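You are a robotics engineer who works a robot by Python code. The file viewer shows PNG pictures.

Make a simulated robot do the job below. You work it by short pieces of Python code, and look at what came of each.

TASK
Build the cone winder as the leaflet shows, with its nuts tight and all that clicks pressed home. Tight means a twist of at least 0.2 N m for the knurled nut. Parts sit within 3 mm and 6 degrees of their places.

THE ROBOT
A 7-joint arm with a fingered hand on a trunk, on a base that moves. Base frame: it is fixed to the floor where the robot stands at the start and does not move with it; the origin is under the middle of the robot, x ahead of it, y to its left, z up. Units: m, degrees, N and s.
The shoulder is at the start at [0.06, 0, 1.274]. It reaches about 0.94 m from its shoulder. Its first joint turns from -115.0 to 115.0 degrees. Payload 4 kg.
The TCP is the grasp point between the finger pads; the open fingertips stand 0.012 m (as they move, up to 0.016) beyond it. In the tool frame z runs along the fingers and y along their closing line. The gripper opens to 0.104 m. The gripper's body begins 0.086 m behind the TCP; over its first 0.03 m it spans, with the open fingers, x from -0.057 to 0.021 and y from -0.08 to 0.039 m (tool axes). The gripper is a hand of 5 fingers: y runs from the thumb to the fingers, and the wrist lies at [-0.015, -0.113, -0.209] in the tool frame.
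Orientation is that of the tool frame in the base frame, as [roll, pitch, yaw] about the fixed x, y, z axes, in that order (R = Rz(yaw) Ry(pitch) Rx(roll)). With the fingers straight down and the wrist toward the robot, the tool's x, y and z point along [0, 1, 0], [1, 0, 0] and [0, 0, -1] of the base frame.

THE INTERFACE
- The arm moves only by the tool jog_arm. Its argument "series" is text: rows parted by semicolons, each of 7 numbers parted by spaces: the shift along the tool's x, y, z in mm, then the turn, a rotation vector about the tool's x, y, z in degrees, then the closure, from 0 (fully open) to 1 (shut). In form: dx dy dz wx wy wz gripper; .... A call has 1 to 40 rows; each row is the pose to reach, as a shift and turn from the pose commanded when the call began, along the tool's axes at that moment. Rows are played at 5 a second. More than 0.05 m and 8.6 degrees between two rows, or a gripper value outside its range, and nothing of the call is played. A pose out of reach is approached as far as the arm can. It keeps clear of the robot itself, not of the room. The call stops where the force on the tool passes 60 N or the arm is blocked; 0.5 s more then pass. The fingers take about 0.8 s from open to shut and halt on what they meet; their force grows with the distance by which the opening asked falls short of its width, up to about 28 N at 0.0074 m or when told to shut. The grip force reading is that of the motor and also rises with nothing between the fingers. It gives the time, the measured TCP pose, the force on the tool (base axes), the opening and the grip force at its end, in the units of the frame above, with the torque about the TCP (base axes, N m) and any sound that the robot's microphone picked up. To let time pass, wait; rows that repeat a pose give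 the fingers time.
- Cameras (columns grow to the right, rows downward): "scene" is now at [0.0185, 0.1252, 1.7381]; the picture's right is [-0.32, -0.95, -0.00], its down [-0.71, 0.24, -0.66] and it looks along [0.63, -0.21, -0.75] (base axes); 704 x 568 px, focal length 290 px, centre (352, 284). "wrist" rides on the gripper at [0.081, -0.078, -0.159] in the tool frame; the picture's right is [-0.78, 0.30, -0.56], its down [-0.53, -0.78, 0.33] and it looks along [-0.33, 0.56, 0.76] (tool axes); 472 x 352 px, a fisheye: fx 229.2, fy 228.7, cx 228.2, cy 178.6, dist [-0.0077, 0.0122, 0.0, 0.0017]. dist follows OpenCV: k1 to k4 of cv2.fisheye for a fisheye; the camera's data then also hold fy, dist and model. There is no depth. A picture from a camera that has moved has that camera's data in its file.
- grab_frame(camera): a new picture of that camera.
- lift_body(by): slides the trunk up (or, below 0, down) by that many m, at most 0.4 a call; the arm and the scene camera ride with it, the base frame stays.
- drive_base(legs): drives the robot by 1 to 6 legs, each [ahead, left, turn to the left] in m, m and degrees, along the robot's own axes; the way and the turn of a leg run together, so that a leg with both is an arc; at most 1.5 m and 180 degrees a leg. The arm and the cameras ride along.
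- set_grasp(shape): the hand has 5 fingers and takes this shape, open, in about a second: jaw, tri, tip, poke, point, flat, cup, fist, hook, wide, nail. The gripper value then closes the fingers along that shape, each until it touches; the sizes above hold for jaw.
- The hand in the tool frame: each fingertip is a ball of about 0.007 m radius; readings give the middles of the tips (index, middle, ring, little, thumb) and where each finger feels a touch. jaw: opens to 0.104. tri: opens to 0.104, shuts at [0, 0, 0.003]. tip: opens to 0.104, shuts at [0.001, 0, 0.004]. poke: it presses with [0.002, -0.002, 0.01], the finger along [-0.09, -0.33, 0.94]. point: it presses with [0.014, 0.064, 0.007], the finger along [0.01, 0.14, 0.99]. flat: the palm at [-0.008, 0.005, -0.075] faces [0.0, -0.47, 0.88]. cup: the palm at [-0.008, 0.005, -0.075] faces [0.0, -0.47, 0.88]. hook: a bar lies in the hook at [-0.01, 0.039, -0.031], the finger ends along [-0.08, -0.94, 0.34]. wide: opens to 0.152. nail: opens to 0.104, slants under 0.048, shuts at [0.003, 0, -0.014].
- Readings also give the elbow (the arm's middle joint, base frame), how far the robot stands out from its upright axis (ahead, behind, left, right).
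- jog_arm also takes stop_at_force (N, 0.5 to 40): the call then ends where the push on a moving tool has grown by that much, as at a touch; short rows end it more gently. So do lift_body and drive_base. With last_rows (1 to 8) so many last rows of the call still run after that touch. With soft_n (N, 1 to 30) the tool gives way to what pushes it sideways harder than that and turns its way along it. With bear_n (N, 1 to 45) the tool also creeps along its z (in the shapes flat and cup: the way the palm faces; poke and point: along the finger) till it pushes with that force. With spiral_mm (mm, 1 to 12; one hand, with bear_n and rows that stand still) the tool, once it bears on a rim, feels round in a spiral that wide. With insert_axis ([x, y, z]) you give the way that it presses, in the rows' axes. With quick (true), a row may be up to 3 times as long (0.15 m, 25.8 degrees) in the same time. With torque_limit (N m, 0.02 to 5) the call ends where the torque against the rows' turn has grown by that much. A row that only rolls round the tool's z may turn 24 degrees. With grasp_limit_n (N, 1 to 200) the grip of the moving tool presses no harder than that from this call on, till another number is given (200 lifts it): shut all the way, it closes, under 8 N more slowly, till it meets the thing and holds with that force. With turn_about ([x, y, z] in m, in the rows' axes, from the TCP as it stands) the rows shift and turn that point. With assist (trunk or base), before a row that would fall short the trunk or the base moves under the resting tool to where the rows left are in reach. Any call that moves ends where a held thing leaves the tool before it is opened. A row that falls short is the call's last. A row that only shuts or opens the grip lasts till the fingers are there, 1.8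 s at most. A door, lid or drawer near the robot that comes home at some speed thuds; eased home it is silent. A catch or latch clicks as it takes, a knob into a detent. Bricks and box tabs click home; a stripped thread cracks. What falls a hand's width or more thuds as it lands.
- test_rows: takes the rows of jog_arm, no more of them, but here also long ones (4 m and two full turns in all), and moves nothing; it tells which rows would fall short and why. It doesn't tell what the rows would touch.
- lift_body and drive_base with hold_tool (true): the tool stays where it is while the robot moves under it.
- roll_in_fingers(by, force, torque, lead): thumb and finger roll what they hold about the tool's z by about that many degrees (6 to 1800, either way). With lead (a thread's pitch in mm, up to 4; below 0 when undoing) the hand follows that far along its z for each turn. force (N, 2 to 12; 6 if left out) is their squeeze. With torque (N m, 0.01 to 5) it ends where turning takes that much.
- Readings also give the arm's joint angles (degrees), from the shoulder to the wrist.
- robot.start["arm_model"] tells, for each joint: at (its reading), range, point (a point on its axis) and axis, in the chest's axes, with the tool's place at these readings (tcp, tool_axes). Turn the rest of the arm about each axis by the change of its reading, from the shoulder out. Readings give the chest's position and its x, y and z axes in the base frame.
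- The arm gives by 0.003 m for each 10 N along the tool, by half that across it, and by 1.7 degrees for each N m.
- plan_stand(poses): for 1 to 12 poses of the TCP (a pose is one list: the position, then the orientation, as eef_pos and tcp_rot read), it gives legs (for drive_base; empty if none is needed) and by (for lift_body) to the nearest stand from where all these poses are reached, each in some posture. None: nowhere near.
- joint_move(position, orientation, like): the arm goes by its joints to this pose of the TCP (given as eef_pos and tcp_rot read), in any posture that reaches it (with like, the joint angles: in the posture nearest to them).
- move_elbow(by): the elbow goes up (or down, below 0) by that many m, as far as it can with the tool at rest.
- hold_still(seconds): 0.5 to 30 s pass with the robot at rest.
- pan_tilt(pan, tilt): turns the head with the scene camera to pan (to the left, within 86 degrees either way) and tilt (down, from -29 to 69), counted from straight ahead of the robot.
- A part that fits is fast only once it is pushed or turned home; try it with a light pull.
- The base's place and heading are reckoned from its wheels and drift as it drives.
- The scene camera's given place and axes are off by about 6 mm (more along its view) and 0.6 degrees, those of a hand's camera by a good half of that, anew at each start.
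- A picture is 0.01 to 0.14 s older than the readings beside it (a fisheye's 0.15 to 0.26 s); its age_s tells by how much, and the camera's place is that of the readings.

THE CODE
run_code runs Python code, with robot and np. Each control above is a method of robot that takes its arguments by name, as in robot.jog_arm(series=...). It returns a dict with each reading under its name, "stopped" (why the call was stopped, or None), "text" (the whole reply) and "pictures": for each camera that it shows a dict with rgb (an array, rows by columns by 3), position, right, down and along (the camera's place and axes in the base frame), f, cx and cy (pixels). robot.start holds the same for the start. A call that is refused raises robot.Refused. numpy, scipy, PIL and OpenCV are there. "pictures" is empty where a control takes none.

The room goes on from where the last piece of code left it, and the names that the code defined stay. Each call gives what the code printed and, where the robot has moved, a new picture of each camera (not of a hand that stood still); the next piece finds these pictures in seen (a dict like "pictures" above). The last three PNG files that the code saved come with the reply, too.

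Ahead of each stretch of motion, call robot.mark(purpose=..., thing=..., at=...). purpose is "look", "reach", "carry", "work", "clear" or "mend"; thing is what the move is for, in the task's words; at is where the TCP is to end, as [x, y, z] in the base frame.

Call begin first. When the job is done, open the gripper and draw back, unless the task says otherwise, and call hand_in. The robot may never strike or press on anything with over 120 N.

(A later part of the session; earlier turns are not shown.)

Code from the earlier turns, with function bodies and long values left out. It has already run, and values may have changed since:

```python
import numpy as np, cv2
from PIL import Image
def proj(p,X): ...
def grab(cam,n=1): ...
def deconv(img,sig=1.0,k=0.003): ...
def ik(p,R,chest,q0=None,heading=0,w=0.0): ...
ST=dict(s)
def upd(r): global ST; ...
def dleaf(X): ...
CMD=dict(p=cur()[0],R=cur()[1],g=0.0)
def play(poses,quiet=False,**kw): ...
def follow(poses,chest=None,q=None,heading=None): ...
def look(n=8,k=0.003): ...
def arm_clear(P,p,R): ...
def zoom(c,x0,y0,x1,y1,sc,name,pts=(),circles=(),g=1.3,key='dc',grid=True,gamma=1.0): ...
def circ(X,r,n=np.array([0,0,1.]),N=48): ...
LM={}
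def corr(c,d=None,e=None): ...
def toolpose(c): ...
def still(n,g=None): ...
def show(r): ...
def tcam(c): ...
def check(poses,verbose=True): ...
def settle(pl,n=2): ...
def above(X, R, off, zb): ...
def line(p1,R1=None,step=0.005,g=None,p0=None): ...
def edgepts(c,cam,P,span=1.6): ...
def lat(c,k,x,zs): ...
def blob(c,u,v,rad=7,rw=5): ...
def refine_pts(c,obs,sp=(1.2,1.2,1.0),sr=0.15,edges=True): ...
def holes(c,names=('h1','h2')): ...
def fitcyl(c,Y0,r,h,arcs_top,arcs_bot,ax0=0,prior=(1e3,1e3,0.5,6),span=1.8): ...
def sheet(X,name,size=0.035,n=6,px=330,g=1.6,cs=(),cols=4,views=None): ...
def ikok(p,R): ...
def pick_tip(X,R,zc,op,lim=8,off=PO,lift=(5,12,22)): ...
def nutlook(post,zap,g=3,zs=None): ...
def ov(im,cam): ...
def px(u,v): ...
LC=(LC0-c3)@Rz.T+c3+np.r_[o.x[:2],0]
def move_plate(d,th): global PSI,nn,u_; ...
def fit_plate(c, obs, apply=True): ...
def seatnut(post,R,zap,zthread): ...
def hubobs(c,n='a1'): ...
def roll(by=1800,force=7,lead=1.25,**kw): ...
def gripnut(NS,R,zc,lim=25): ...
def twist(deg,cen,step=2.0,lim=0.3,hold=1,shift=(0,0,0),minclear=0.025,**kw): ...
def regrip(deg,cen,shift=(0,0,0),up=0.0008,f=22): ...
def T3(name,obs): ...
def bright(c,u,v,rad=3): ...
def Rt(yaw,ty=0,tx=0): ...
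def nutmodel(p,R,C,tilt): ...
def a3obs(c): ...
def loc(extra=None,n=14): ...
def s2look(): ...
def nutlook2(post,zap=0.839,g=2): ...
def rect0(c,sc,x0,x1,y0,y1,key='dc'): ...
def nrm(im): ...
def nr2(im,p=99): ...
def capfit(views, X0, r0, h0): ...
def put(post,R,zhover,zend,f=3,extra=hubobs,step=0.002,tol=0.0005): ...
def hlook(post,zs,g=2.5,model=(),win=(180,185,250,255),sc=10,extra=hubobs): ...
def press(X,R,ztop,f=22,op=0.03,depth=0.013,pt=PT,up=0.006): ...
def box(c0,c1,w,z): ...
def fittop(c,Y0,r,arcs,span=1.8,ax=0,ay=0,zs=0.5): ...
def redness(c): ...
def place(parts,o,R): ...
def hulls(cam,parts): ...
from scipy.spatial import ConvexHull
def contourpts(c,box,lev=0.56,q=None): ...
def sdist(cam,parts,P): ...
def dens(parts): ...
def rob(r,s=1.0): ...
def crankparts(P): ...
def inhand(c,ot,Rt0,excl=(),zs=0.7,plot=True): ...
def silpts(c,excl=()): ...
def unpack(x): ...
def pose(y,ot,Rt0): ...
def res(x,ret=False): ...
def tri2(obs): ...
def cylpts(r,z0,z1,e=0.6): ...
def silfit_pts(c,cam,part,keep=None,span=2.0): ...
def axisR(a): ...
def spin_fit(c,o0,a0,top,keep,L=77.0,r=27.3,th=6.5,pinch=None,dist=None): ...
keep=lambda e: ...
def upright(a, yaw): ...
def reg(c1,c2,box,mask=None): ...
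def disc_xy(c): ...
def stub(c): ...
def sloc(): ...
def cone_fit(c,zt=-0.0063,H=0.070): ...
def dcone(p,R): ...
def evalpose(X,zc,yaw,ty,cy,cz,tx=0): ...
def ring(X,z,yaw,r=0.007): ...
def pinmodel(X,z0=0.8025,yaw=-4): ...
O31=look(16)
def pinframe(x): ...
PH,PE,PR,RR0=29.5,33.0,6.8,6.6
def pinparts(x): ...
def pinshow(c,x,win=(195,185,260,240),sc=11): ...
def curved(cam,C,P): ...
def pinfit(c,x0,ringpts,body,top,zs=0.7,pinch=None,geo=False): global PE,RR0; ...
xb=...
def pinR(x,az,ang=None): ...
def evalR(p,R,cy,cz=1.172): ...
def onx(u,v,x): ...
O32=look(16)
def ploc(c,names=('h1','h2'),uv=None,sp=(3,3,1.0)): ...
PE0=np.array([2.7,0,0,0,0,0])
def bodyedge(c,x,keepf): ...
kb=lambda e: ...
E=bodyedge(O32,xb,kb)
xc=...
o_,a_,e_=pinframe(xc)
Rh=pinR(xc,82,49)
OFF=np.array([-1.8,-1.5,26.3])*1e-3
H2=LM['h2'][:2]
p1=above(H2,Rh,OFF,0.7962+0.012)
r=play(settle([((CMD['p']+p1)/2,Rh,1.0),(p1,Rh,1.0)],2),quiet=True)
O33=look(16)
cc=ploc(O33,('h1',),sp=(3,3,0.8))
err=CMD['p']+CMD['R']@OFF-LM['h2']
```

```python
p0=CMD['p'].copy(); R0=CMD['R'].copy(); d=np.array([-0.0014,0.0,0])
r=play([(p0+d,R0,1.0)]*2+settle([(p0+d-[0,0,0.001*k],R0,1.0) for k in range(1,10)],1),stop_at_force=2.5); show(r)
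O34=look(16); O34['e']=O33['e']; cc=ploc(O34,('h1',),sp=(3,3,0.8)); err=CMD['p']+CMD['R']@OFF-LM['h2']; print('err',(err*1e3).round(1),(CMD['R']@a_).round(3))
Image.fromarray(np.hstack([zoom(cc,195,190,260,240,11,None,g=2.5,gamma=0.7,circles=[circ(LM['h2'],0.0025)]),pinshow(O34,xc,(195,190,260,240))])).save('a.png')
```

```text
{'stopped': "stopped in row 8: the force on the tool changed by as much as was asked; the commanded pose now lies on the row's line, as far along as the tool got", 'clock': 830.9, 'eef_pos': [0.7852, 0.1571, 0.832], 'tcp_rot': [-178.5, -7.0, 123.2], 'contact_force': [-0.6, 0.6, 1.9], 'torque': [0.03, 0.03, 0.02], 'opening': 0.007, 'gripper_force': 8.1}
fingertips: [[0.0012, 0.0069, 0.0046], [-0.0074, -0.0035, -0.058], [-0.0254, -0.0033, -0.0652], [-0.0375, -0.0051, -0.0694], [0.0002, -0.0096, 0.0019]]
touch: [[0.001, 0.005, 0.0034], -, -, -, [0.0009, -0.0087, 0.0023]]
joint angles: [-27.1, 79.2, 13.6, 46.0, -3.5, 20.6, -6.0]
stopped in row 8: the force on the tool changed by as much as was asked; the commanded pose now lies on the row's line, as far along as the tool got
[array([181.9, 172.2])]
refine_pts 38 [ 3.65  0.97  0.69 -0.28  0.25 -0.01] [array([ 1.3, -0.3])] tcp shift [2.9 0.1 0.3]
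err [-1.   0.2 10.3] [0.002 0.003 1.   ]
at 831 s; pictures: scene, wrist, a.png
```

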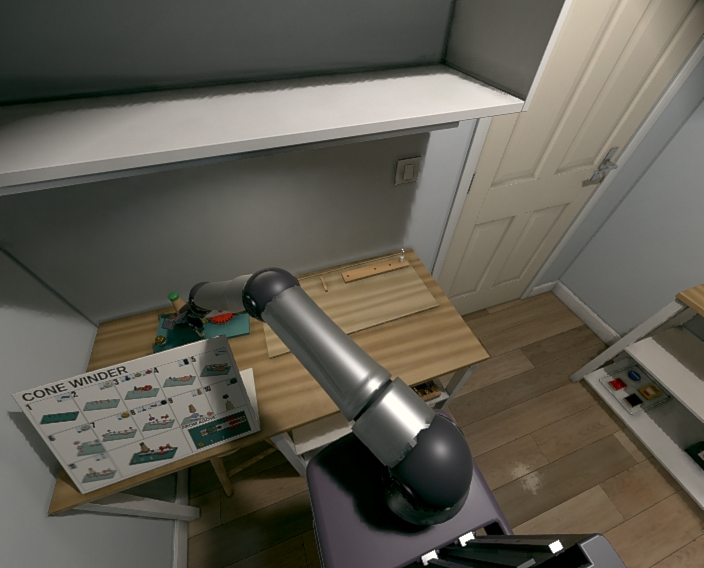

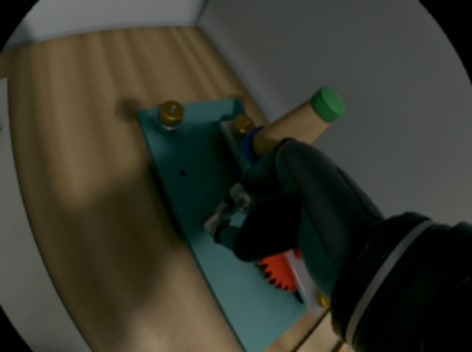

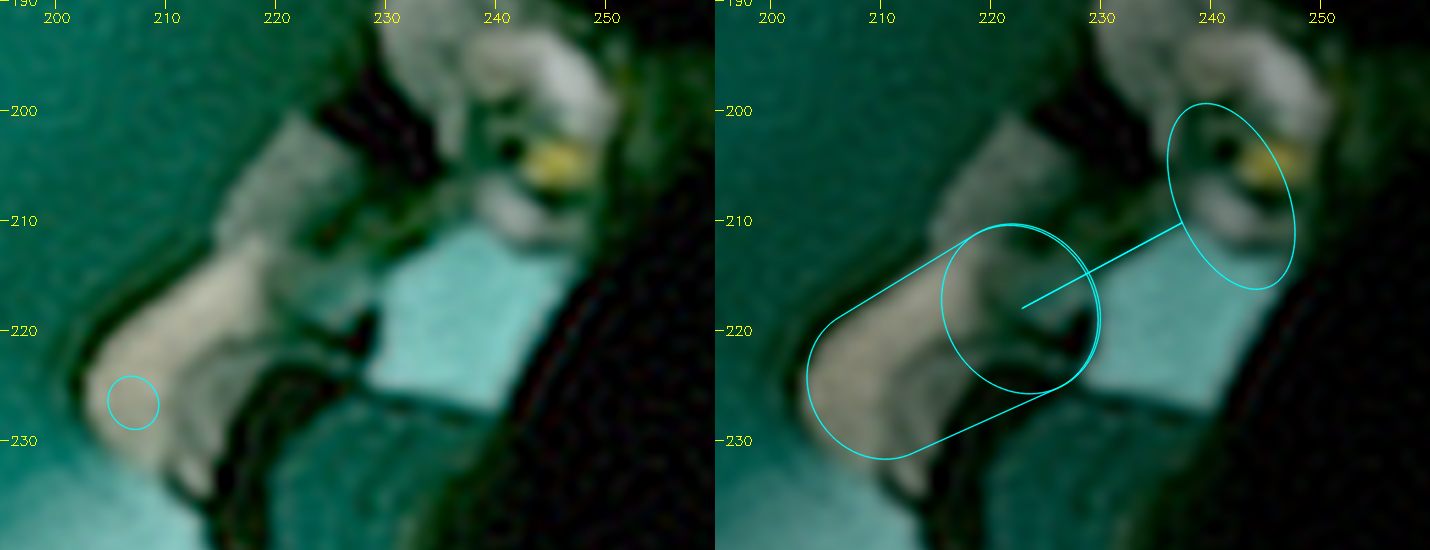

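```python
robot.mark(purpose='mend',thing='guide pin',at=[0.787,0.157,0.837])
print(toolpose(O33)[0],O33['tcp'][0],toolpose(O34)[0])
p0=CMD['p'].copy(); R0=CMD['R'].copy()
r=play(settle([(p0+[0,0,0.003],R0,1.0),(p0+[0,0,0.006],R0,1.0)],2)); show(r)
O35=look(20); O35['e']=O33['e']; print(toolpose(O35)[0]); cc=ploc(O35,('h1',),sp=(3,3,0.8)); err=CMD['p']+CMD['R']@OFF-LM['h2']; print('err',(err*1e3).round(1),(CMD['R']@a_).round(3))
Image.fromarray(np.hstack([zoom(cc,195,190,260,240,11,None,g=2.5,gamma=0.7,circles=[circ(LM['h2'],0.0025)]),pinshow(O35,xc,(195,190,260,240))])).save('a.png')
```

```text
[0.7877 0.1582 0.8329] [0.7868 0.1572 0.8329] [0.7856 0.1566 0.8324]
{'stopped': None, 'clock': 831.8, 'eef_pos': [0.7867, 0.1566, 0.8388], 'tcp_rot': [-178.5, -7.0, 123.2], 'contact_force': [-0.2, -0.6, 0.1], 'torque': [0.02, -0.01, -0.02], 'opening': 0.0077, 'gripper_force': 7.2}
mean force: [-0.13, 0.12, 0.68]
fingertips: [[0.002, 0.0064, 0.0029], [-0.0074, -0.0035, -0.058], [-0.0254, -0.0033, -0.0652], [-0.0375, -0.0051, -0.0694], [0.0006, -0.0107, 0.0015]]
touch: [[0.0021, 0.0055, 0.0032], -, -, -, [0.0008, -0.0094, 0.0018]]
joint angles: [-26.9, 78.3, 13.6, 46.8, -3.5, 20.8, -5.9]
[0.7867 0.1566 0.8387]
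[array([180. , 173.6])]
refine_pts 40 [ 2.92 -0.89  0.33 -0.11  0.09 -0.01] [array([ 0.2, -0.1])] tcp shift [ 2.7 -1.2  0.2]
err [-0.  -1.1 16.4] [0.    0.001 1.   ]
at 832 s; pictures: scene, wrist, a.png
```

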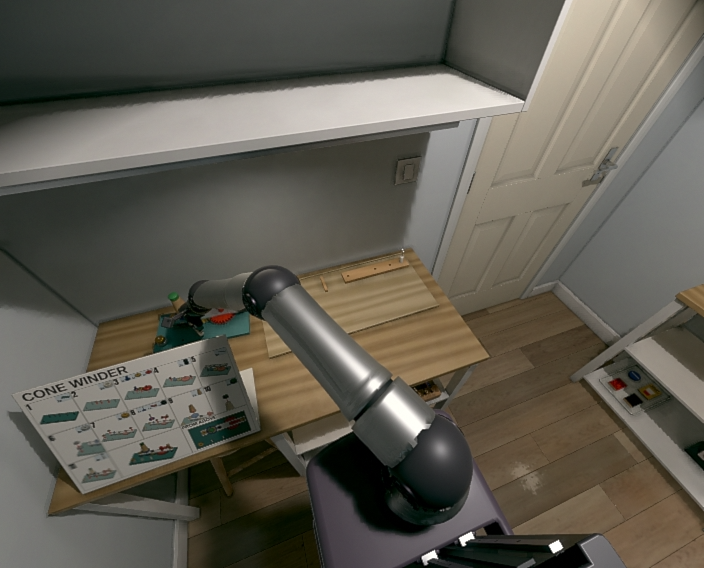

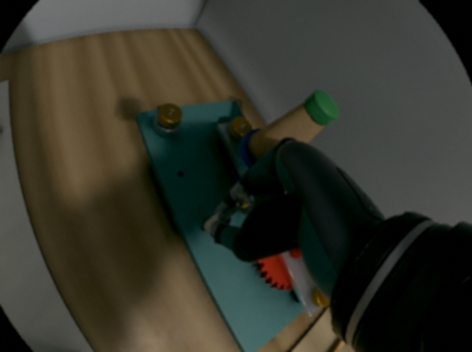

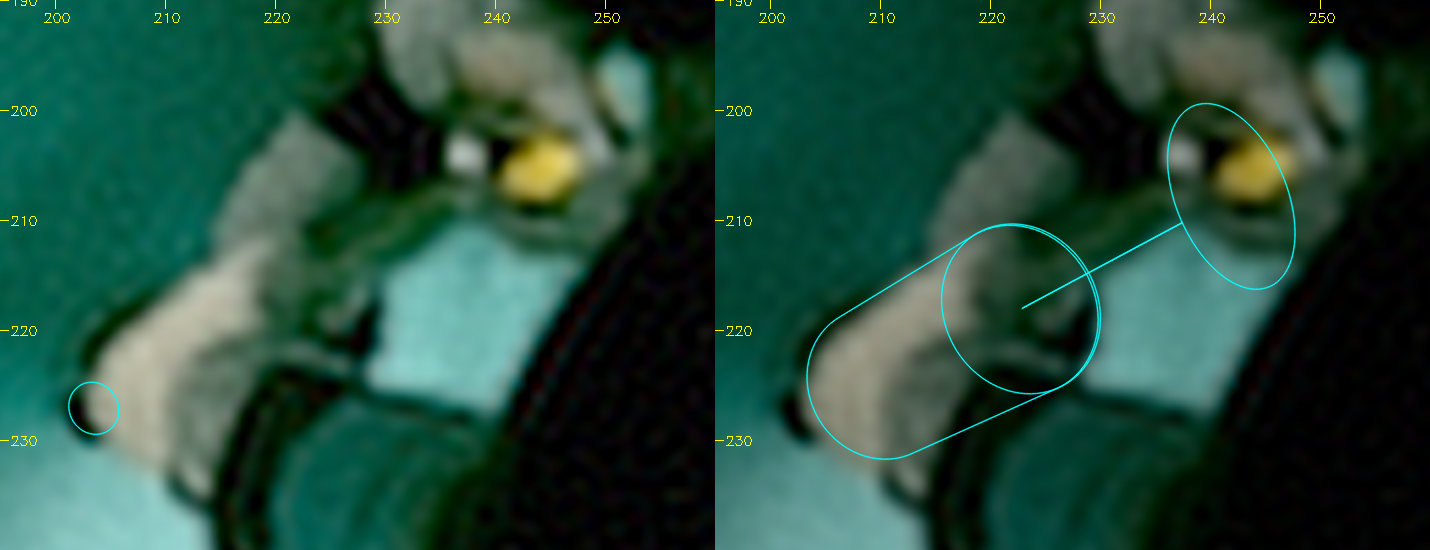

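```python
x1=xc.copy(); x1[4]=0.09; x1[1]=-1.5
kb2=lambda e:(e[:,0]<215)&((e[:,1]<221)|(e[:,0]<208.5))&~((e[:,0]<204.5)&(e[:,1]>224))
E=bodyedge(O35,x1,kb2); print(E.round(1).tolist())
xd=pinfit(O35,x1,[(240,195.5),(245,197),(249,203),(249.5,208),(246,211),(241.5,209),(237.5,204),(237,198)],np.vstack([E,[(203,226)]]),[(218.3,215.5),(229.8,217)],pinch=(1.4,-1.9,2.5),zs=1.5)
Image.fromarray(np.hstack([zoom(tcam(O35),195,188,260,240,11,None,g=3.5,gamma=0.7),pinshow(O35,xd,(195,188,260,240))])).save('a.png')
Image.fromarray(np.hstack([zoom(tcam(c_),180,130,320,270,5,None,g=3.5,gamma=0.6) for c_ in (O33,O35)])).save('b.png')
o_,a_,e_=pinframe(xd); print((o_-a_*PH*1e-3)*1e3,CMD['R']@a_,np.degrees(np.arctan2(*(CMD['R']@e_)[1::-1])),'tip err',((CMD['p']+CMD['R']@(o_-a_*0.0395)-LM['h2'])*1e3).round(1))
```

```text
[[204.6, 221.8], [205.5, 220.8], [206.7, 219.7], [208.1, 218.7], [209.5, 217.7], [210.9, 216.7], [212.1, 215.4], [213.8, 214.6], [208.4, 234.7], [207.7, 231.5], [206.9, 231.0], [206.2, 230.4], [205.1, 229.9], [203.7, 223.5], [204.1, 222.7]]
pin [ 1.408 -0.95  -2.538  0.128  0.064 55.958] sd [0.435 0.47  0.915 0.005 0.006 3.303] rms 1.64
[-2.3433 -2.8178 26.6628] [0.0718 0.0562 0.9958] 89.46758804187176 tip err [-1.6 -2.8  6. ]
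at 832 s; pictures: a.png, b.png
```

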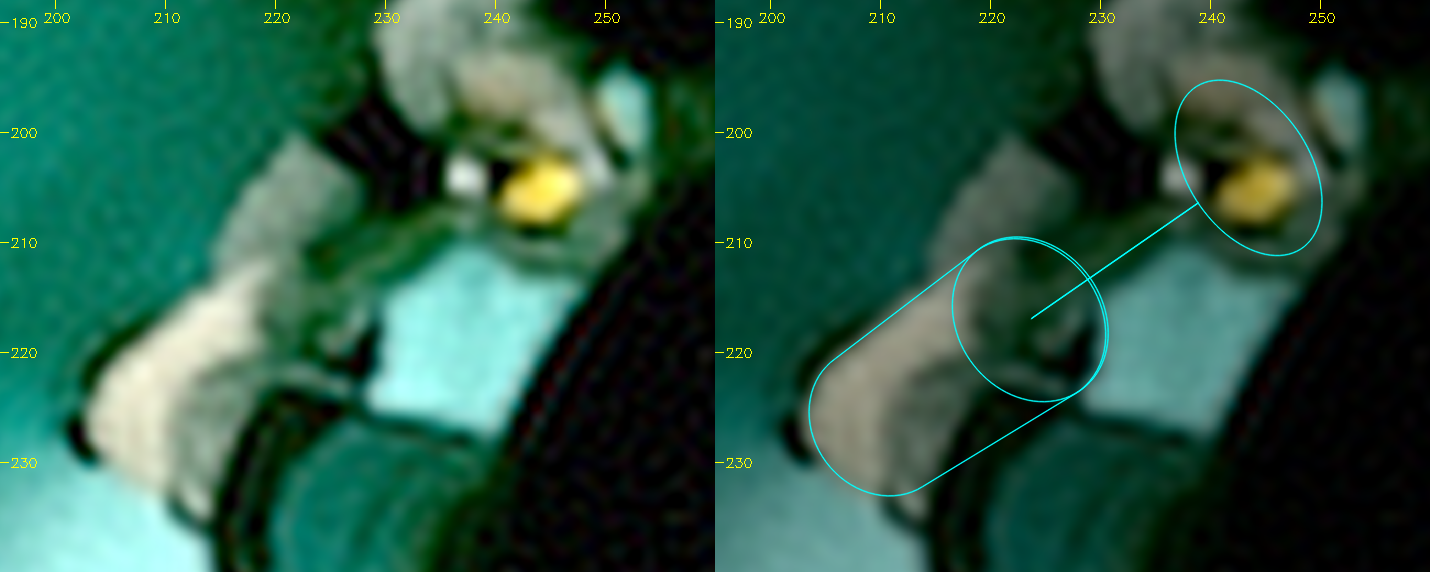

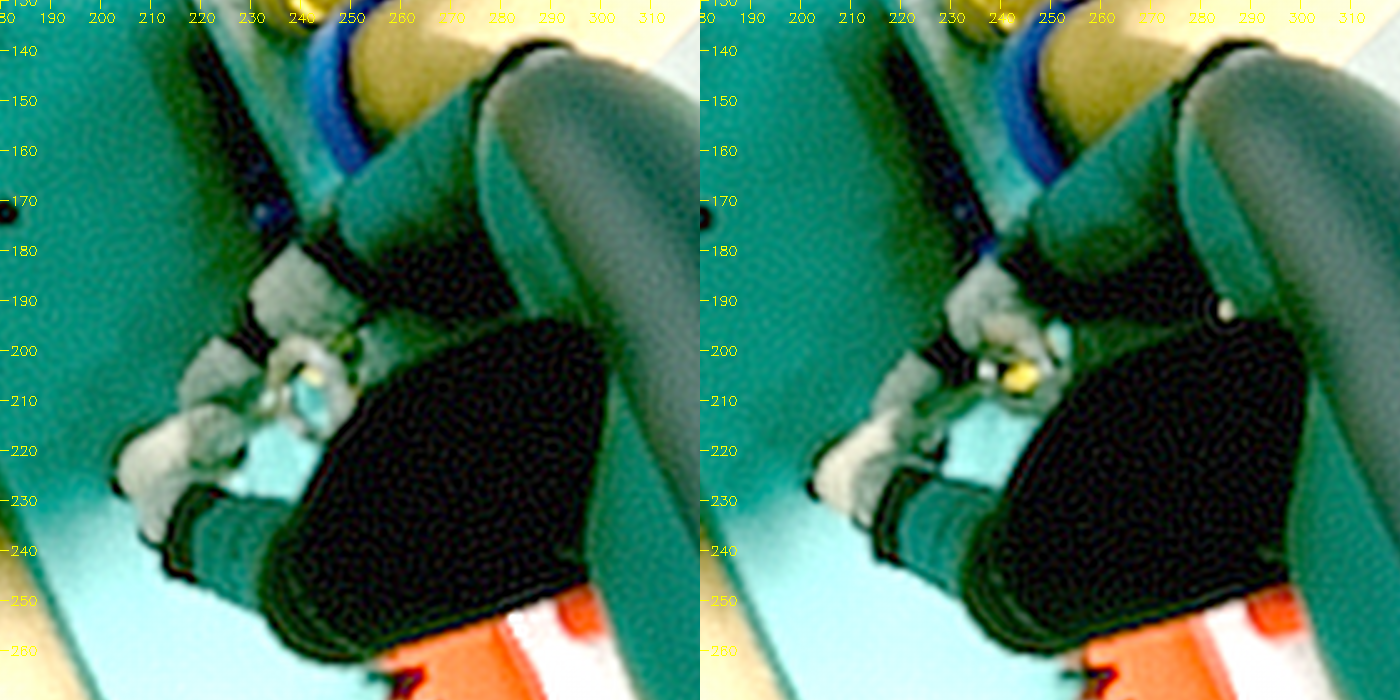

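```python
r=upd(robot.hold_still(seconds=1.0)); show(r); print(r['opening'],r['gripper_force'])
O36=look(20)
Image.fromarray(np.hstack([zoom(tcam(c_),195,188,260,240,11,None,g=3.5,gamma=0.7) for c_ in (O35,O36)])).save('a.png')
```

```text
mean force: [0.13, 0.08, 0.19]
fingertips: [[0.002, 0.0064, 0.0029], [-0.0074, -0.0035, -0.058], [-0.0254, -0.0033, -0.0652], [-0.0375, -0.0051, -0.0694], [0.0006, -0.0107, 0.0015]]
touch: [[0.0011, 0.0056, 0.0024], -, -, -, [0.0014, -0.0084, 0.0024]]
joint angles: [-26.9, 78.3, 13.6, 46.8, -3.5, 20.8, -5.9]
0.0077 8.0
at 833 s; pictures: scene, wrist, a.png
```

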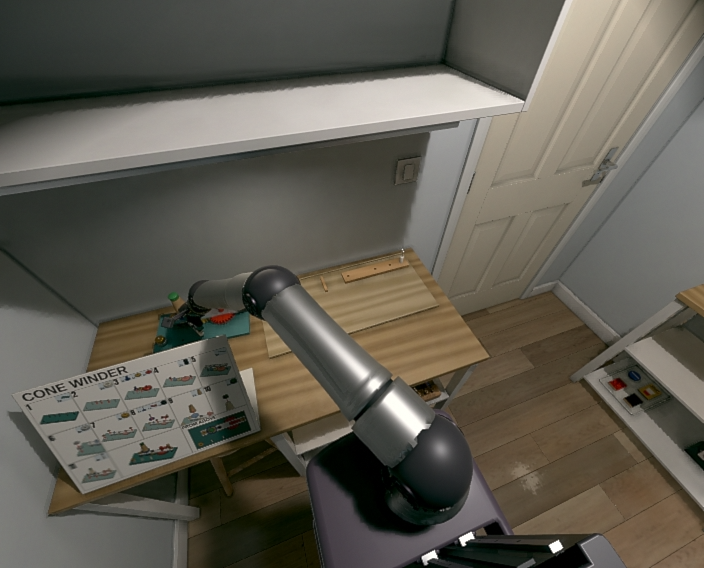

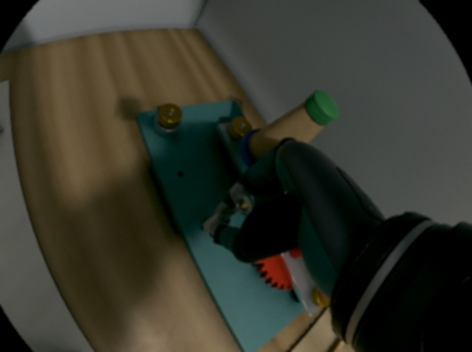

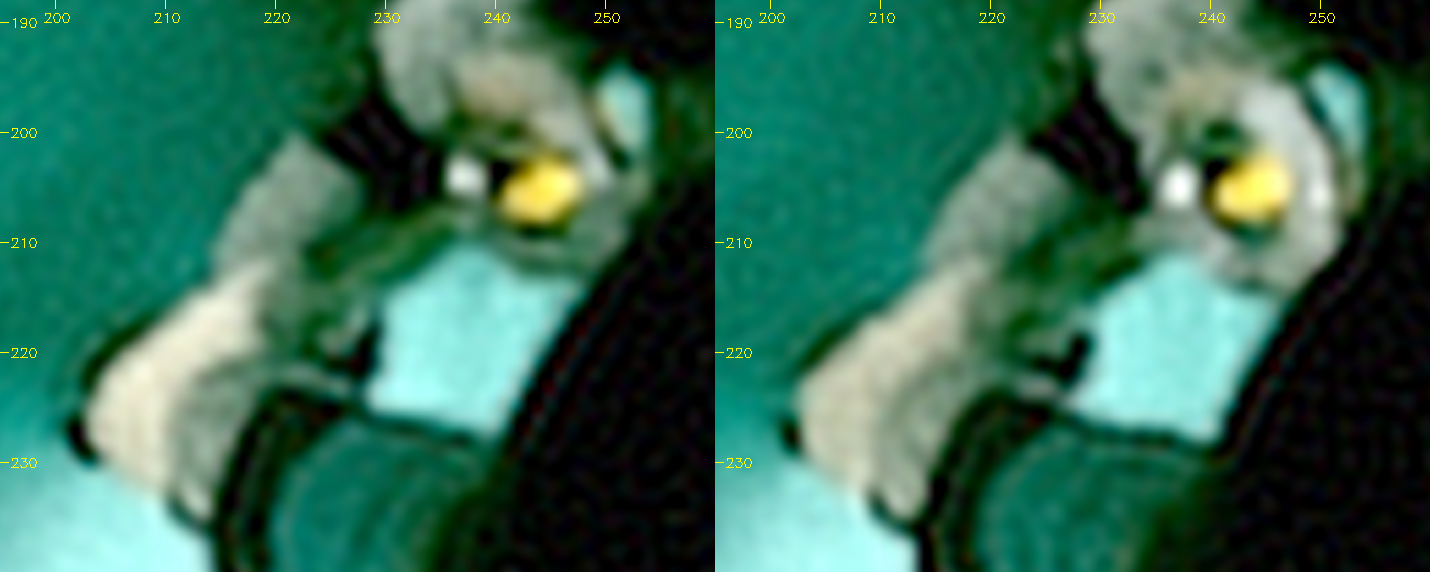

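```python
E=bodyedge(O36,xd,kb2); E=E[E[:,1]<233]; print(E.round(1).tolist())
xe=pinfit(O36,xd,[(240.5,196.5),(245.5,198),(249.3,203),(249.7,208),(247,212.5),(242,211),(238.5,207.5),(237,204.5),(237,199.5)],np.vstack([E,[(202.7,226)]]),[(218,215.5),(229.5,217.5)],pinch=(1.3,-1.6,2.5),zs=1.5)
O36['e']=O35['e']; cc=ploc(O36,('h1',),sp=(3,3,0.8))
Image.fromarray(np.hstack([zoom(cc,195,188,260,240,11,None,g=3.5,gamma=0.7,circles=[circ(LM['h2'],0.0025)]),pinshow(O36,xe,(195,188,260,240))])).save('a.png')
o_,a_,e_=pinframe(xe); print((o_-a_*PH*1e-3)*1e3,CMD['R']@a_,np.degrees(np.arctan2(*(CMD['R']@e_)[1::-1])),'tip err',((CMD['p']+CMD['R']@(o_-a_*0.0395)-LM['h2'])*1e3).round(1))
OFF=o_-a_*PH*1e-3
for az in (82,85,88):
    Rq=pinR(xe,az); print(az,[evalR(above(H2,Rq,OFF,0.794),Rq,cy,cz)[:3] for cy,cz in ((-0.2426,1.172),(-0.2,1.172),(-0.2,1.22),(-0.15,1.22))])
print(ST['elbow'], follow(still(1))[0][2][3], check(still(1)))
```

```text
[[205.2, 220.6], [206.1, 219.6], [207.3, 218.6], [208.5, 217.6], [210.0, 216.9], [211.4, 215.9], [212.6, 214.6], [214.0, 213.6], [206.8, 230.8], [205.4, 230.4], [202.7, 223.4], [203.4, 222.3], [204.4, 221.4]]
pin [ 1.279 -0.864 -1.824  0.109  0.045 54.395] sd [0.435 0.475 0.919 0.005 0.006 3.244] rms 1.16
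[array([180.2, 173.5])]
refine_pts 41 [ 2.62 -0.99  0.71 -0.1   0.15 -0.04] [array([ 0.4, -0.1])] tcp shift [ 2.2 -1.4  0.5]
[-1.903  -2.1908 27.4737] [0.0685 0.0295 0.9972] 87.73938627406312 tip err [-1.9 -1.8  5.5]
82 [(np.float64(0.0), np.float64(0.015), np.float64(0.01)), (np.float64(0.0), np.float64(0.022), np.float64(0.01)), (np.float64(0.0001), np.float64(0.025), np.float64(0.01)), (np.float64(0.0), np.float64(0.031), np.float64(0.01))]
85 [(np.float64(0.0), np.float64(0.019), np.float64(0.011)), (np.float64(0.0), np.float64(0.025), np.float64(0.011)), (np.float64(0.0001), np.float64(0.028), np.float64(0.011)), (np.float64(0.0), np.float64(0.033), np.float64(0.011))]
88 [(np.float64(0.0), np.float64(0.024), np.float64(0.011)), (np.float64(0.0), np.float64(0.029), np.float64(0.011)), (np.float64(0.0001), np.float64(0.032), np.float64(0.011)), (np.float64(0.0), np.float64(0.037), np.float64(0.011))]
rows 1 leaflet clear 0.042 ik err 0.0001 q [-26.  79.  14.  46.  -3.  21.  -6.]
[0.4818, -0.106, 1.2451] [ 0.4818 -0.1046  1.2414] (np.float64(0.04226640554956709), np.float64(6.147356498016649e-05))
at 833 s; pictures: a.png
```

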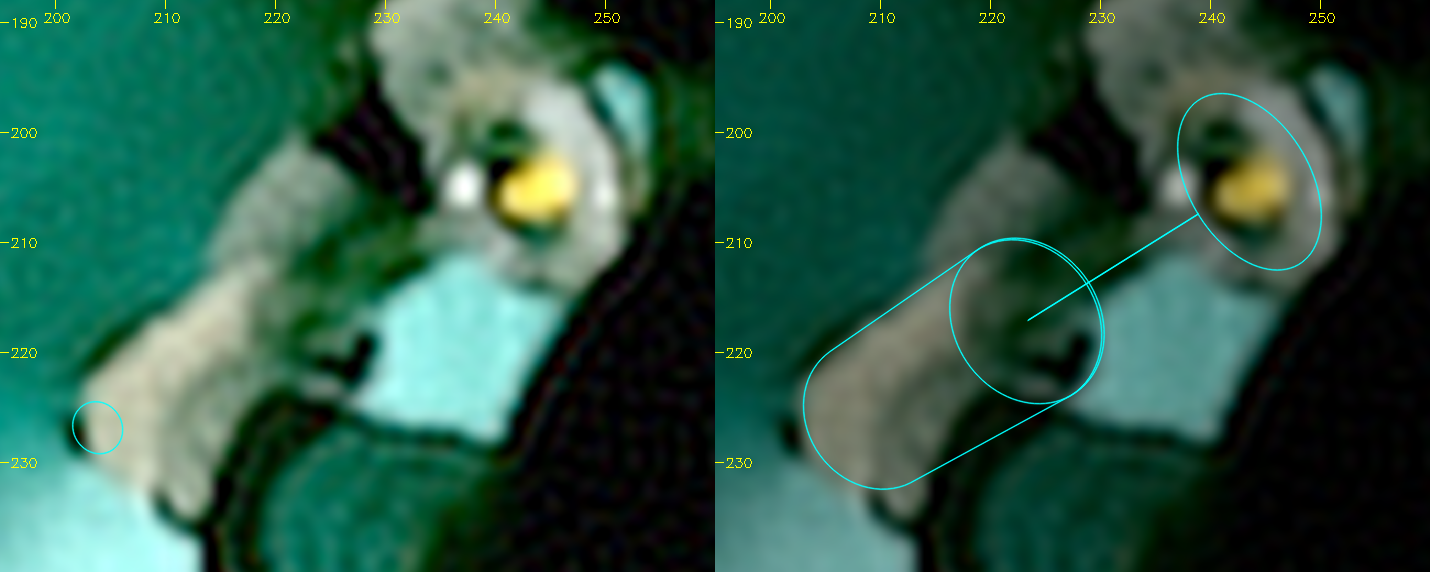

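```python
Rq=pinR(xe,82.5); pq=above(H2,Rq,OFF,0.794); ch=np.array(ST['chest position']); qn=np.radians(ST['joint angles'])
for dz in (0,0.04,0.08,0.12):
    out=[]
    for dq in (-30,-15,0,15,30,45):
        q0=qn.copy(); q0[2]+=np.radians(dq); q0[4]-=np.radians(dq); q0[0]+=np.radians(dq)*0.4
        q,e,P=ik(pq,Rq,ch+[0,0,dz],q0,-3.1); out.append((round(np.degrees(q[2])),round(np.degrees(q[3])),round(float(e),3),round(float(arm_clear(P,pq,Rq)),3)))
    print(dz,out)
P=follow(still(1))[0][2]; print(P.round(3))
for t in np.linspace(0,1,8): X=P[3]+(P[5]-P[3])*t; print(X.round(3),round(float(dleaf(X)),3))
S=grab('scene',8); S['dc']=deconv(S['avg'],0.55,0.03); zoom(S,140,250,300,380,7,'a.png',g=1.4,gamma=0.8,circles=[np.array([LC[0],LC[1],LC[2],LC[3]])],pts=[P[3],P[4],P[5],P[6]])
```

```text
0 [(-3, 52, 0.0, 0.013), (2, 52, 0.0, 0.015), (7, 52, 0.0, 0.016), (12, 52, 0.0, 0.017), (17, 52, 0.0, 0.018), (24, 52, 0.0, 0.019)]
0.04 [(-2, 47, 0.0, 0.016), (3, 47, 0.0, 0.017), (7, 47, 0.0, 0.018), (12, 47, 0.0, 0.019), (16, 47, 0.0, 0.02), (23, 47, 0.0, 0.021)]
0.08 [(-1, 42, 0.0, 0.017), (4, 42, 0.0, 0.018), (8, 42, 0.0, 0.019), (12, 42, 0.0, 0.02), (17, 42, 0.0, 0.02), (23, 42, 0.0, 0.021)]
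0.12 [(-2, 34, 0.0, 0.016), (4, 34, 0.0, 0.017), (9, 34, 0.0, 0.018), (14, 34, 0.0, 0.018), (19, 34, 0.0, 0.019), (26, 34, 0.0, 0.019)]
[[ 0.167 -0.24   1.072]
 [ 0.167 -0.24   1.172]
 [ 0.261 -0.199  1.193]
 [ 0.482 -0.105  1.241]
 [ 0.558 -0.051  1.18 ]
 [ 0.721  0.063  1.048]
 [ 0.751  0.091  0.991]]
[ 0.482 -0.105  1.241] 0.257
[ 0.516 -0.081  1.214] 0.21
[ 0.55  -0.057  1.186] 0.166
[ 0.584 -0.033  1.159] 0.126
[ 0.618 -0.009  1.131] 0.096
[0.653 0.015 1.103] 0.087
[0.687 0.039 1.076] 0.103
[0.721 0.063 1.048] 0.131
at 833 s; pictures: a.png
```

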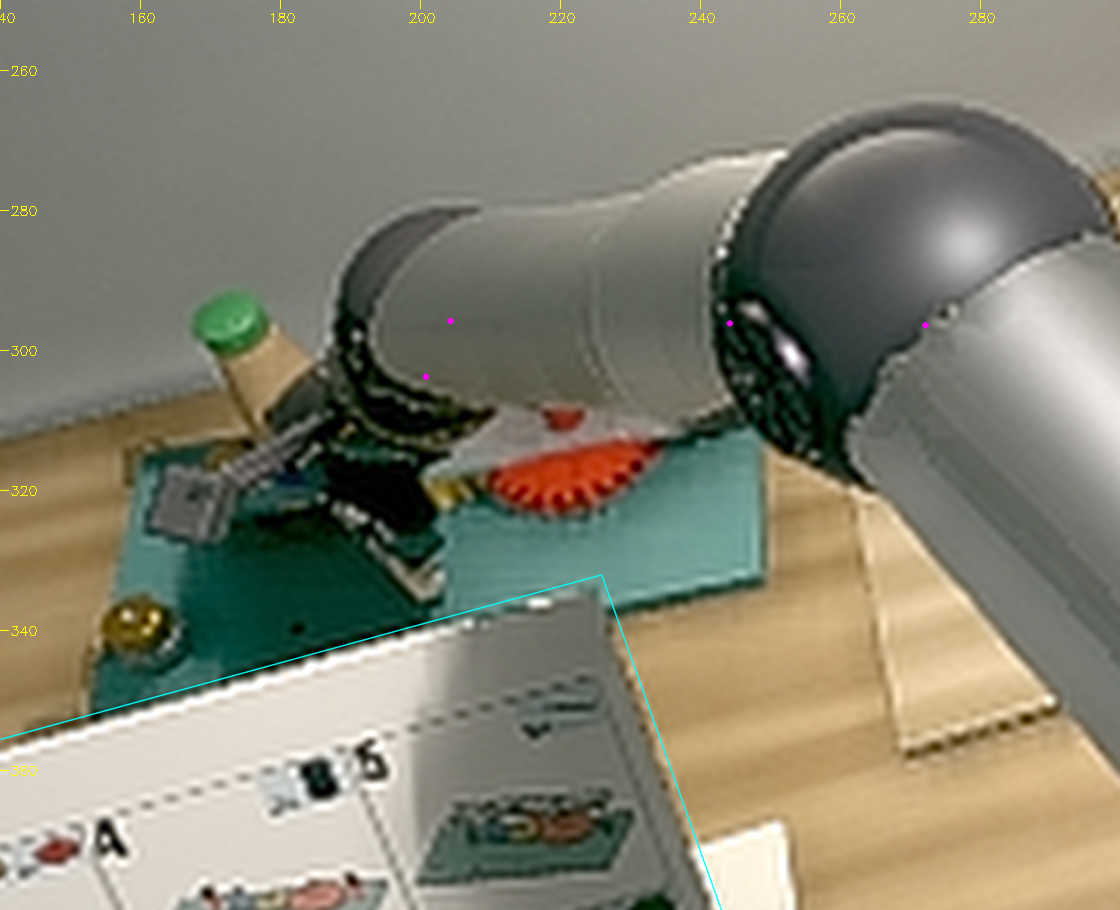

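```python
xm=xe.copy(); xm[4]=0.012; xm[3]=0.113
Rh=pinR(xm,84.5); TIP=o_-a_*0.040
p1=above(H2+[0.0005,0.0003],Rh,TIP,0.7962+0.0035); print(evalR(above(H2,Rh,TIP,0.7962-0.012),Rh,-0.2426))
r=play(settle([((CMD['p']+p1)/2,Rh,1.0),(p1,Rh,1.0)],2),quiet=True); print(r['contact_force'],r['opening'],r.get('touch'))
O37=look(20); O37['e']=O36['e']; cc=ploc(O37,('h1',),sp=(3,3,0.8))
E=bodyedge(O37,xe,kb2); E=E[E[:,1]<233]; print(E.round(1).tolist())
print('tip err (old pose)',((CMD['p']+CMD['R']@TIP-LM['h2'])*1e3).round(1))
Image.fromarray(np.hstack([zoom(cc,195,188,260,240,11,None,g=3.5,gamma=0.7,circles=[circ(LM['h2'],0.0025)]),pinshow(O37,xe,(195,188,260,240))])).save('a.png')
```

```text
(np.float64(0.0), np.float64(0.024), np.float64(0.008), array([-30.,  79.,   8.,  49.,   1.,  15.,  -3.]))
[0.4, 0.3, 0.0] 0.0077 [[0.0018, 0.0048, 0.0026], None, None, None, [0.001, -0.0096, 0.0018]]
[array([177. , 177.2])]
refine_pts 40 [ 2.57 -0.24  0.93 -0.33  0.18  0.02] [array([ 0.7, -0.2])] tcp shift [ 2.  -1.2  0.7]
[[205.1, 220.4], [206.1, 219.7], [207.3, 218.7], [208.5, 217.6], [210.0, 217.0], [211.3, 215.9], [212.5, 214.7], [214.0, 213.7], [206.2, 232.3], [204.9, 231.7], [202.9, 222.9], [203.8, 222.0], [204.4, 221.2]]
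tip err (old pose) [0.  0.8 3.6]
at 834 s; pictures: scene, wrist, a.png
```

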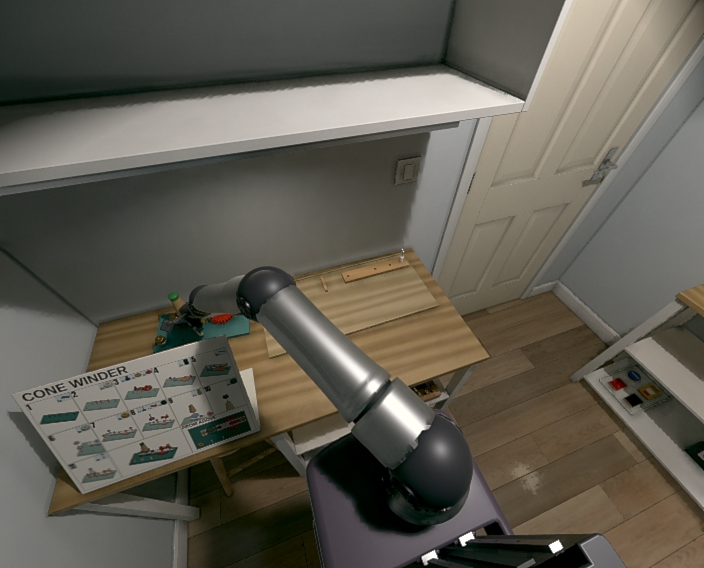

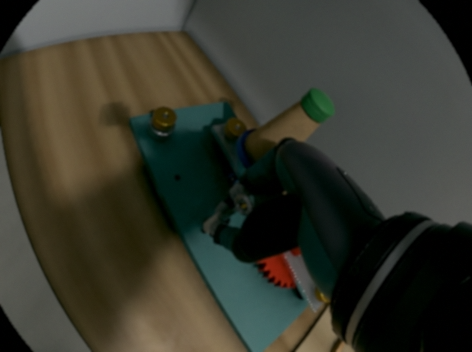

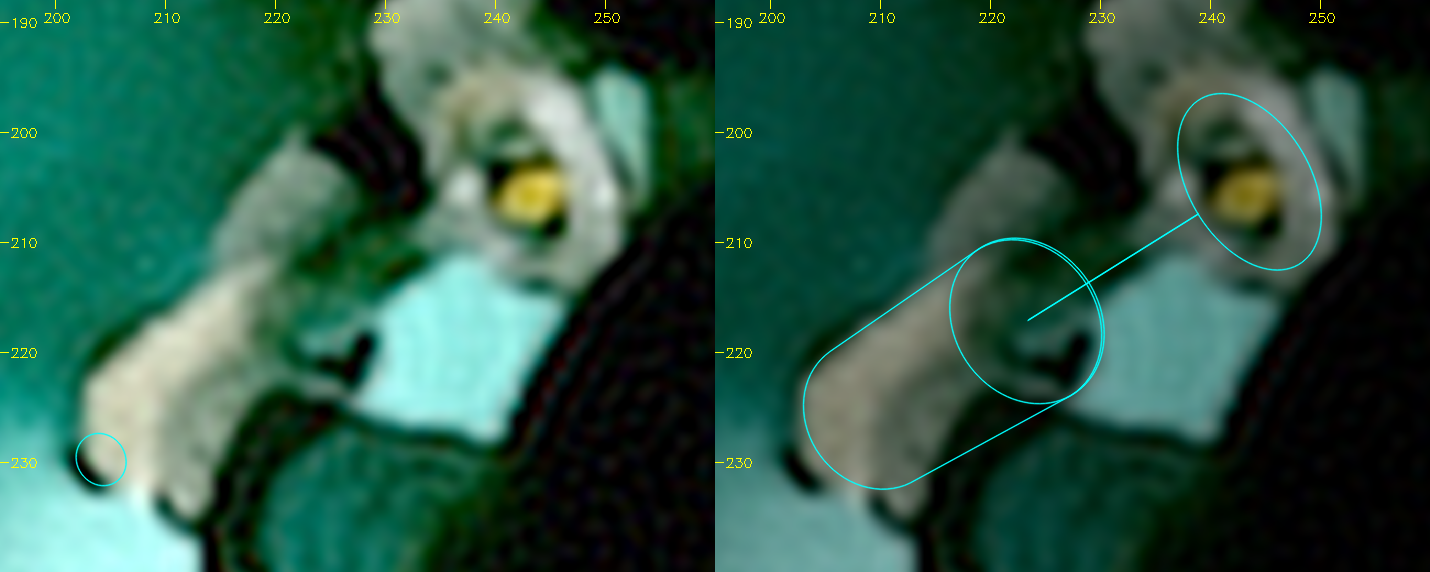

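```python
robot.mark(purpose='carry',thing='guide pin',at=[0.787,0.157,0.826])
p0=CMD['p'].copy(); R0=CMD['R'].copy(); d=np.array([-0.0001,-0.0004,0])
r=play(settle([(p0+d-[0,0,0.001*k],R0,1.0) for k in range(1,11)],1),stop_at_force=2.0); show(r)
O38=look(20); O38['e']=O37['e']; cc=ploc(O38,('h1',),sp=(3,3,0.8)); print('tip err (old pose)',((CMD['p']+CMD['R']@TIP-LM['h2'])*1e3).round(1))
Image.fromarray(np.hstack([zoom(cc,195,188,260,240,11,None,g=3.5,gamma=0.7,circles=[circ(LM['h2'],0.0025)]),pinshow(O38,xe,(195,188,260,240))])).save('a.png')
```

```text
{'stopped': None, 'clock': 836.2, 'eef_pos': [0.7876, 0.1561, 0.8257], 'tcp_rot': [179.2, -6.6, 120.5], 'contact_force': [0.2, 0.8, 0.0], 'torque': [0.0, 0.02, 0.02], 'opening': 0.0049, 'gripper_force': 8.1}
fingertips: [[0.0017, 0.0069, 0.0047], [-0.0074, -0.0035, -0.058], [-0.0254, -0.0033, -0.0652], [-0.0375, -0.0051, -0.0694], [0.0018, -0.0096, 0.003]]
touch: [[0.002, 0.0062, 0.0039], -, -, -, [0.0025, -0.0077, 0.0029]]
joint angles: [-28.6, 78.5, 10.4, 49.2, -3.0, 15.0, -1.8]
[array([179.4, 172.1])]
refine_pts 35 [ 3.49 -1.99  0.89 -0.08  0.04 -0.03] [array([ 0.1, -0.1])] tcp shift [ 3.4 -2.3  0.8]
tip err (old pose) [ 0.8 -0.3 -7.4]
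at 836 s; pictures: scene, wrist, a.png
```

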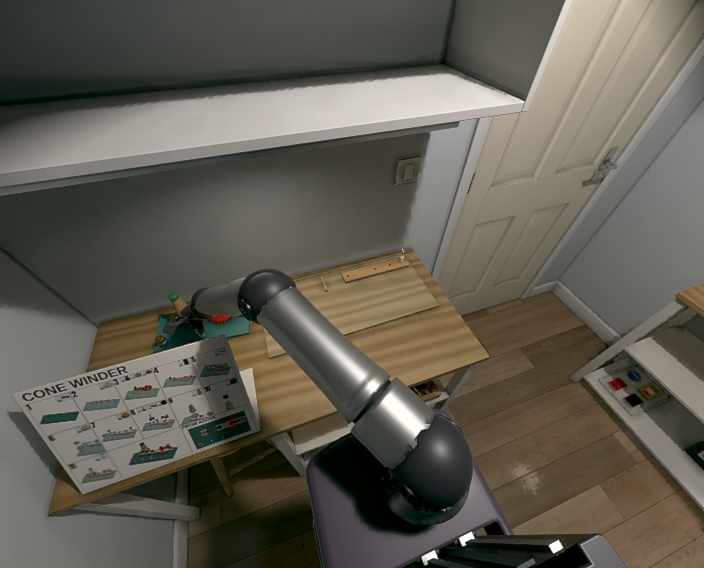

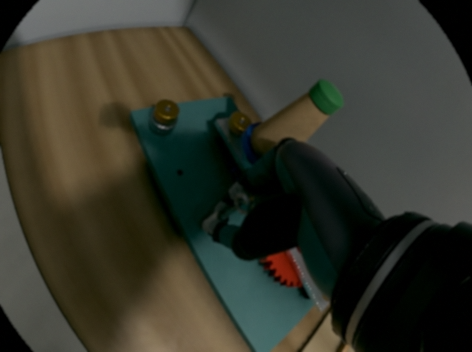

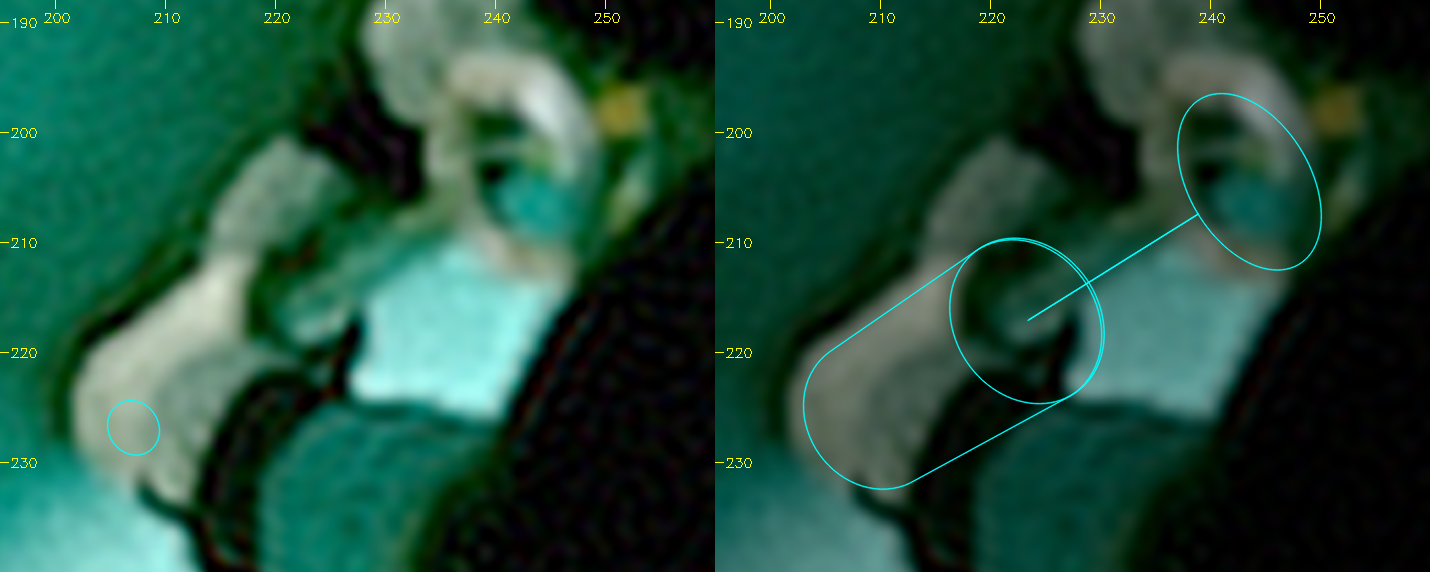

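```python
E=bodyedge(O38,xe,kb2); E=E[E[:,1]<232]; print(E.round(1).tolist())
xf=pinfit(O38,xe,[(239.5,195.3),(244,197),(247,202),(247.5,208),(244,212),(240,210),(237,205),(236,199)],np.vstack([E,[(201.7,225)]]),[(217,215.5),(228,217)],pinch=(2,-1,3.3),zs=1.5)
o_,a_,e_=pinframe(xf); print((o_-a_*PH*1e-3)*1e3,CMD['R']@a_,np.degrees(np.arctan2(*(CMD['R']@e_)[1::-1])),'bottom',((CMD['p']+CMD['R']@(o_-a_*0.0295)-LM['h2'])*1e3).round(1))
Image.fromarray(np.hstack([zoom(cc,228,188,258,218,20,None,g=4.5,gamma=0.7),pinshow(O38,xf,(228,188,258,218),20)])).save('a.png')
```

```text
[[204.1, 219.2], [205.3, 218.5], [206.6, 217.6], [207.9, 216.7], [209.1, 215.6], [210.4, 214.7], [211.8, 213.7], [213.2, 212.6], [214.6, 211.5], [208.1, 231.2], [205.1, 231.4], [201.7, 223.3], [202.4, 222.1], [202.9, 220.8], [203.6, 219.8]]
pin [ 2.16  -0.199 -0.567  0.105  0.052 46.518] sd [0.422 0.469 0.912 0.005 0.007 3.363] rms 1.30
[-0.9216 -1.7313 28.7314] [0.0382 0.0113 0.9992] 77.0517859297174 bottom [1.  1.  1.9]
at 836 s; pictures: a.png
```

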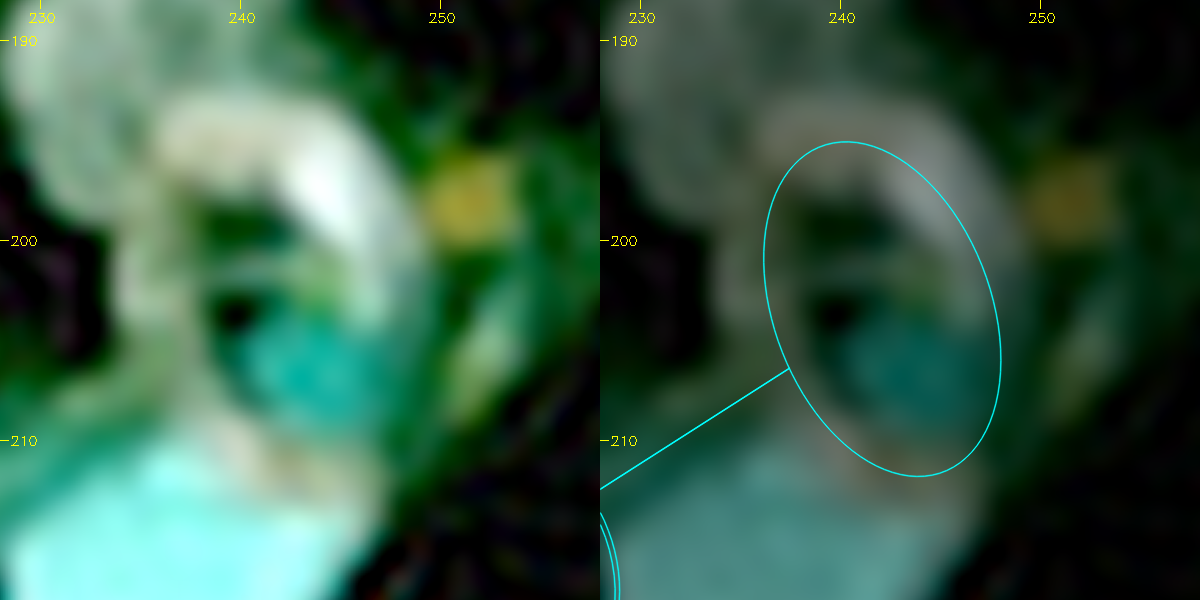

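```python
robot.mark(purpose='work',thing='guide pin',at=[0.787,0.156,0.821])
r=play(line(CMD['p']+[-0.0008,-0.0002,-0.009],CMD['R'],0.0015),stop_at_force=14,grasp_limit_n=10); print(r['text'])
O39=look(20); O39['e']=O38['e']; cc=ploc(O39,('h1',),sp=(3,3,0.8))
Image.fromarray(np.hstack([zoom(cc,195,183,265,240,10,None,g=3.5,gamma=0.7,circles=q) for q in ((),pinmodel(H2,0.7962,-8))])).save('a.png')
```

```text
{'stopped': None, 'clock': 837.9, 'eef_pos': [0.7881, 0.1573, 0.8216], 'tcp_rot': [179.1, -6.6, 120.5], 'contact_force': [-2.2, -2.5, 8.1], 'torque': [0.01, 0.03, 0.05], 'opening': 0.0048, 'gripper_force': 10.1}
clock: 837.9
eef_pos: [0.7881, 0.1573, 0.8216]
tcp_rot: [179.1, -6.6, 120.5]
contact_force: [-2.2, -2.5, 8.1]
torque: [0.01, 0.03, 0.05]
opening: 0.0048
gripper_force: 10.1
shape: tip
fingertips: [[0.0019, 0.0049, 0.0036], [-0.0074, -0.0035, -0.058], [-0.0254, -0.0033, -0.0652], [-0.0375, -0.0051, -0.0694], [0.0024, -0.0112, 0.0027]]
touch: [[0.002, 0.0035, 0.0029], -, -, -, [0.0017, -0.0084, 0.0028]]
joint angles: [-28.7, 79.3, 10.4, 48.4, -3.0, 14.9, -1.9]
elbow: [0.4714, -0.0983, 1.2363]
joints allow a turn about the tool's z of: [60.0, -50.0]
trunk travel left (down, up): [-0.752, 0.238]
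robot x, y, heading: [0.1053, -0.2424, -3.1]
stands out: [0.716, 0.276, 0.469, 0.276]
chest position: [0.1078, -0.2386, 1.1735]
chest axes: [[0.9982, -0.0596, -0.0013], [0.0596, 0.9982, -0.0013], [0.0014, 0.0013, 1.0]]
head pan, tilt: [-18.8, 48.4]
heard: snap
[array([180.7, 170.8])]
refine_pts 35 [ 3.45 -0.92  1.04 -0.17  0.17  0.  ] [array([ 0.4, -0.1])] tcp shift [ 3.  -1.4  0.8]
at 838 s; pictures: scene, wrist, a.png
```

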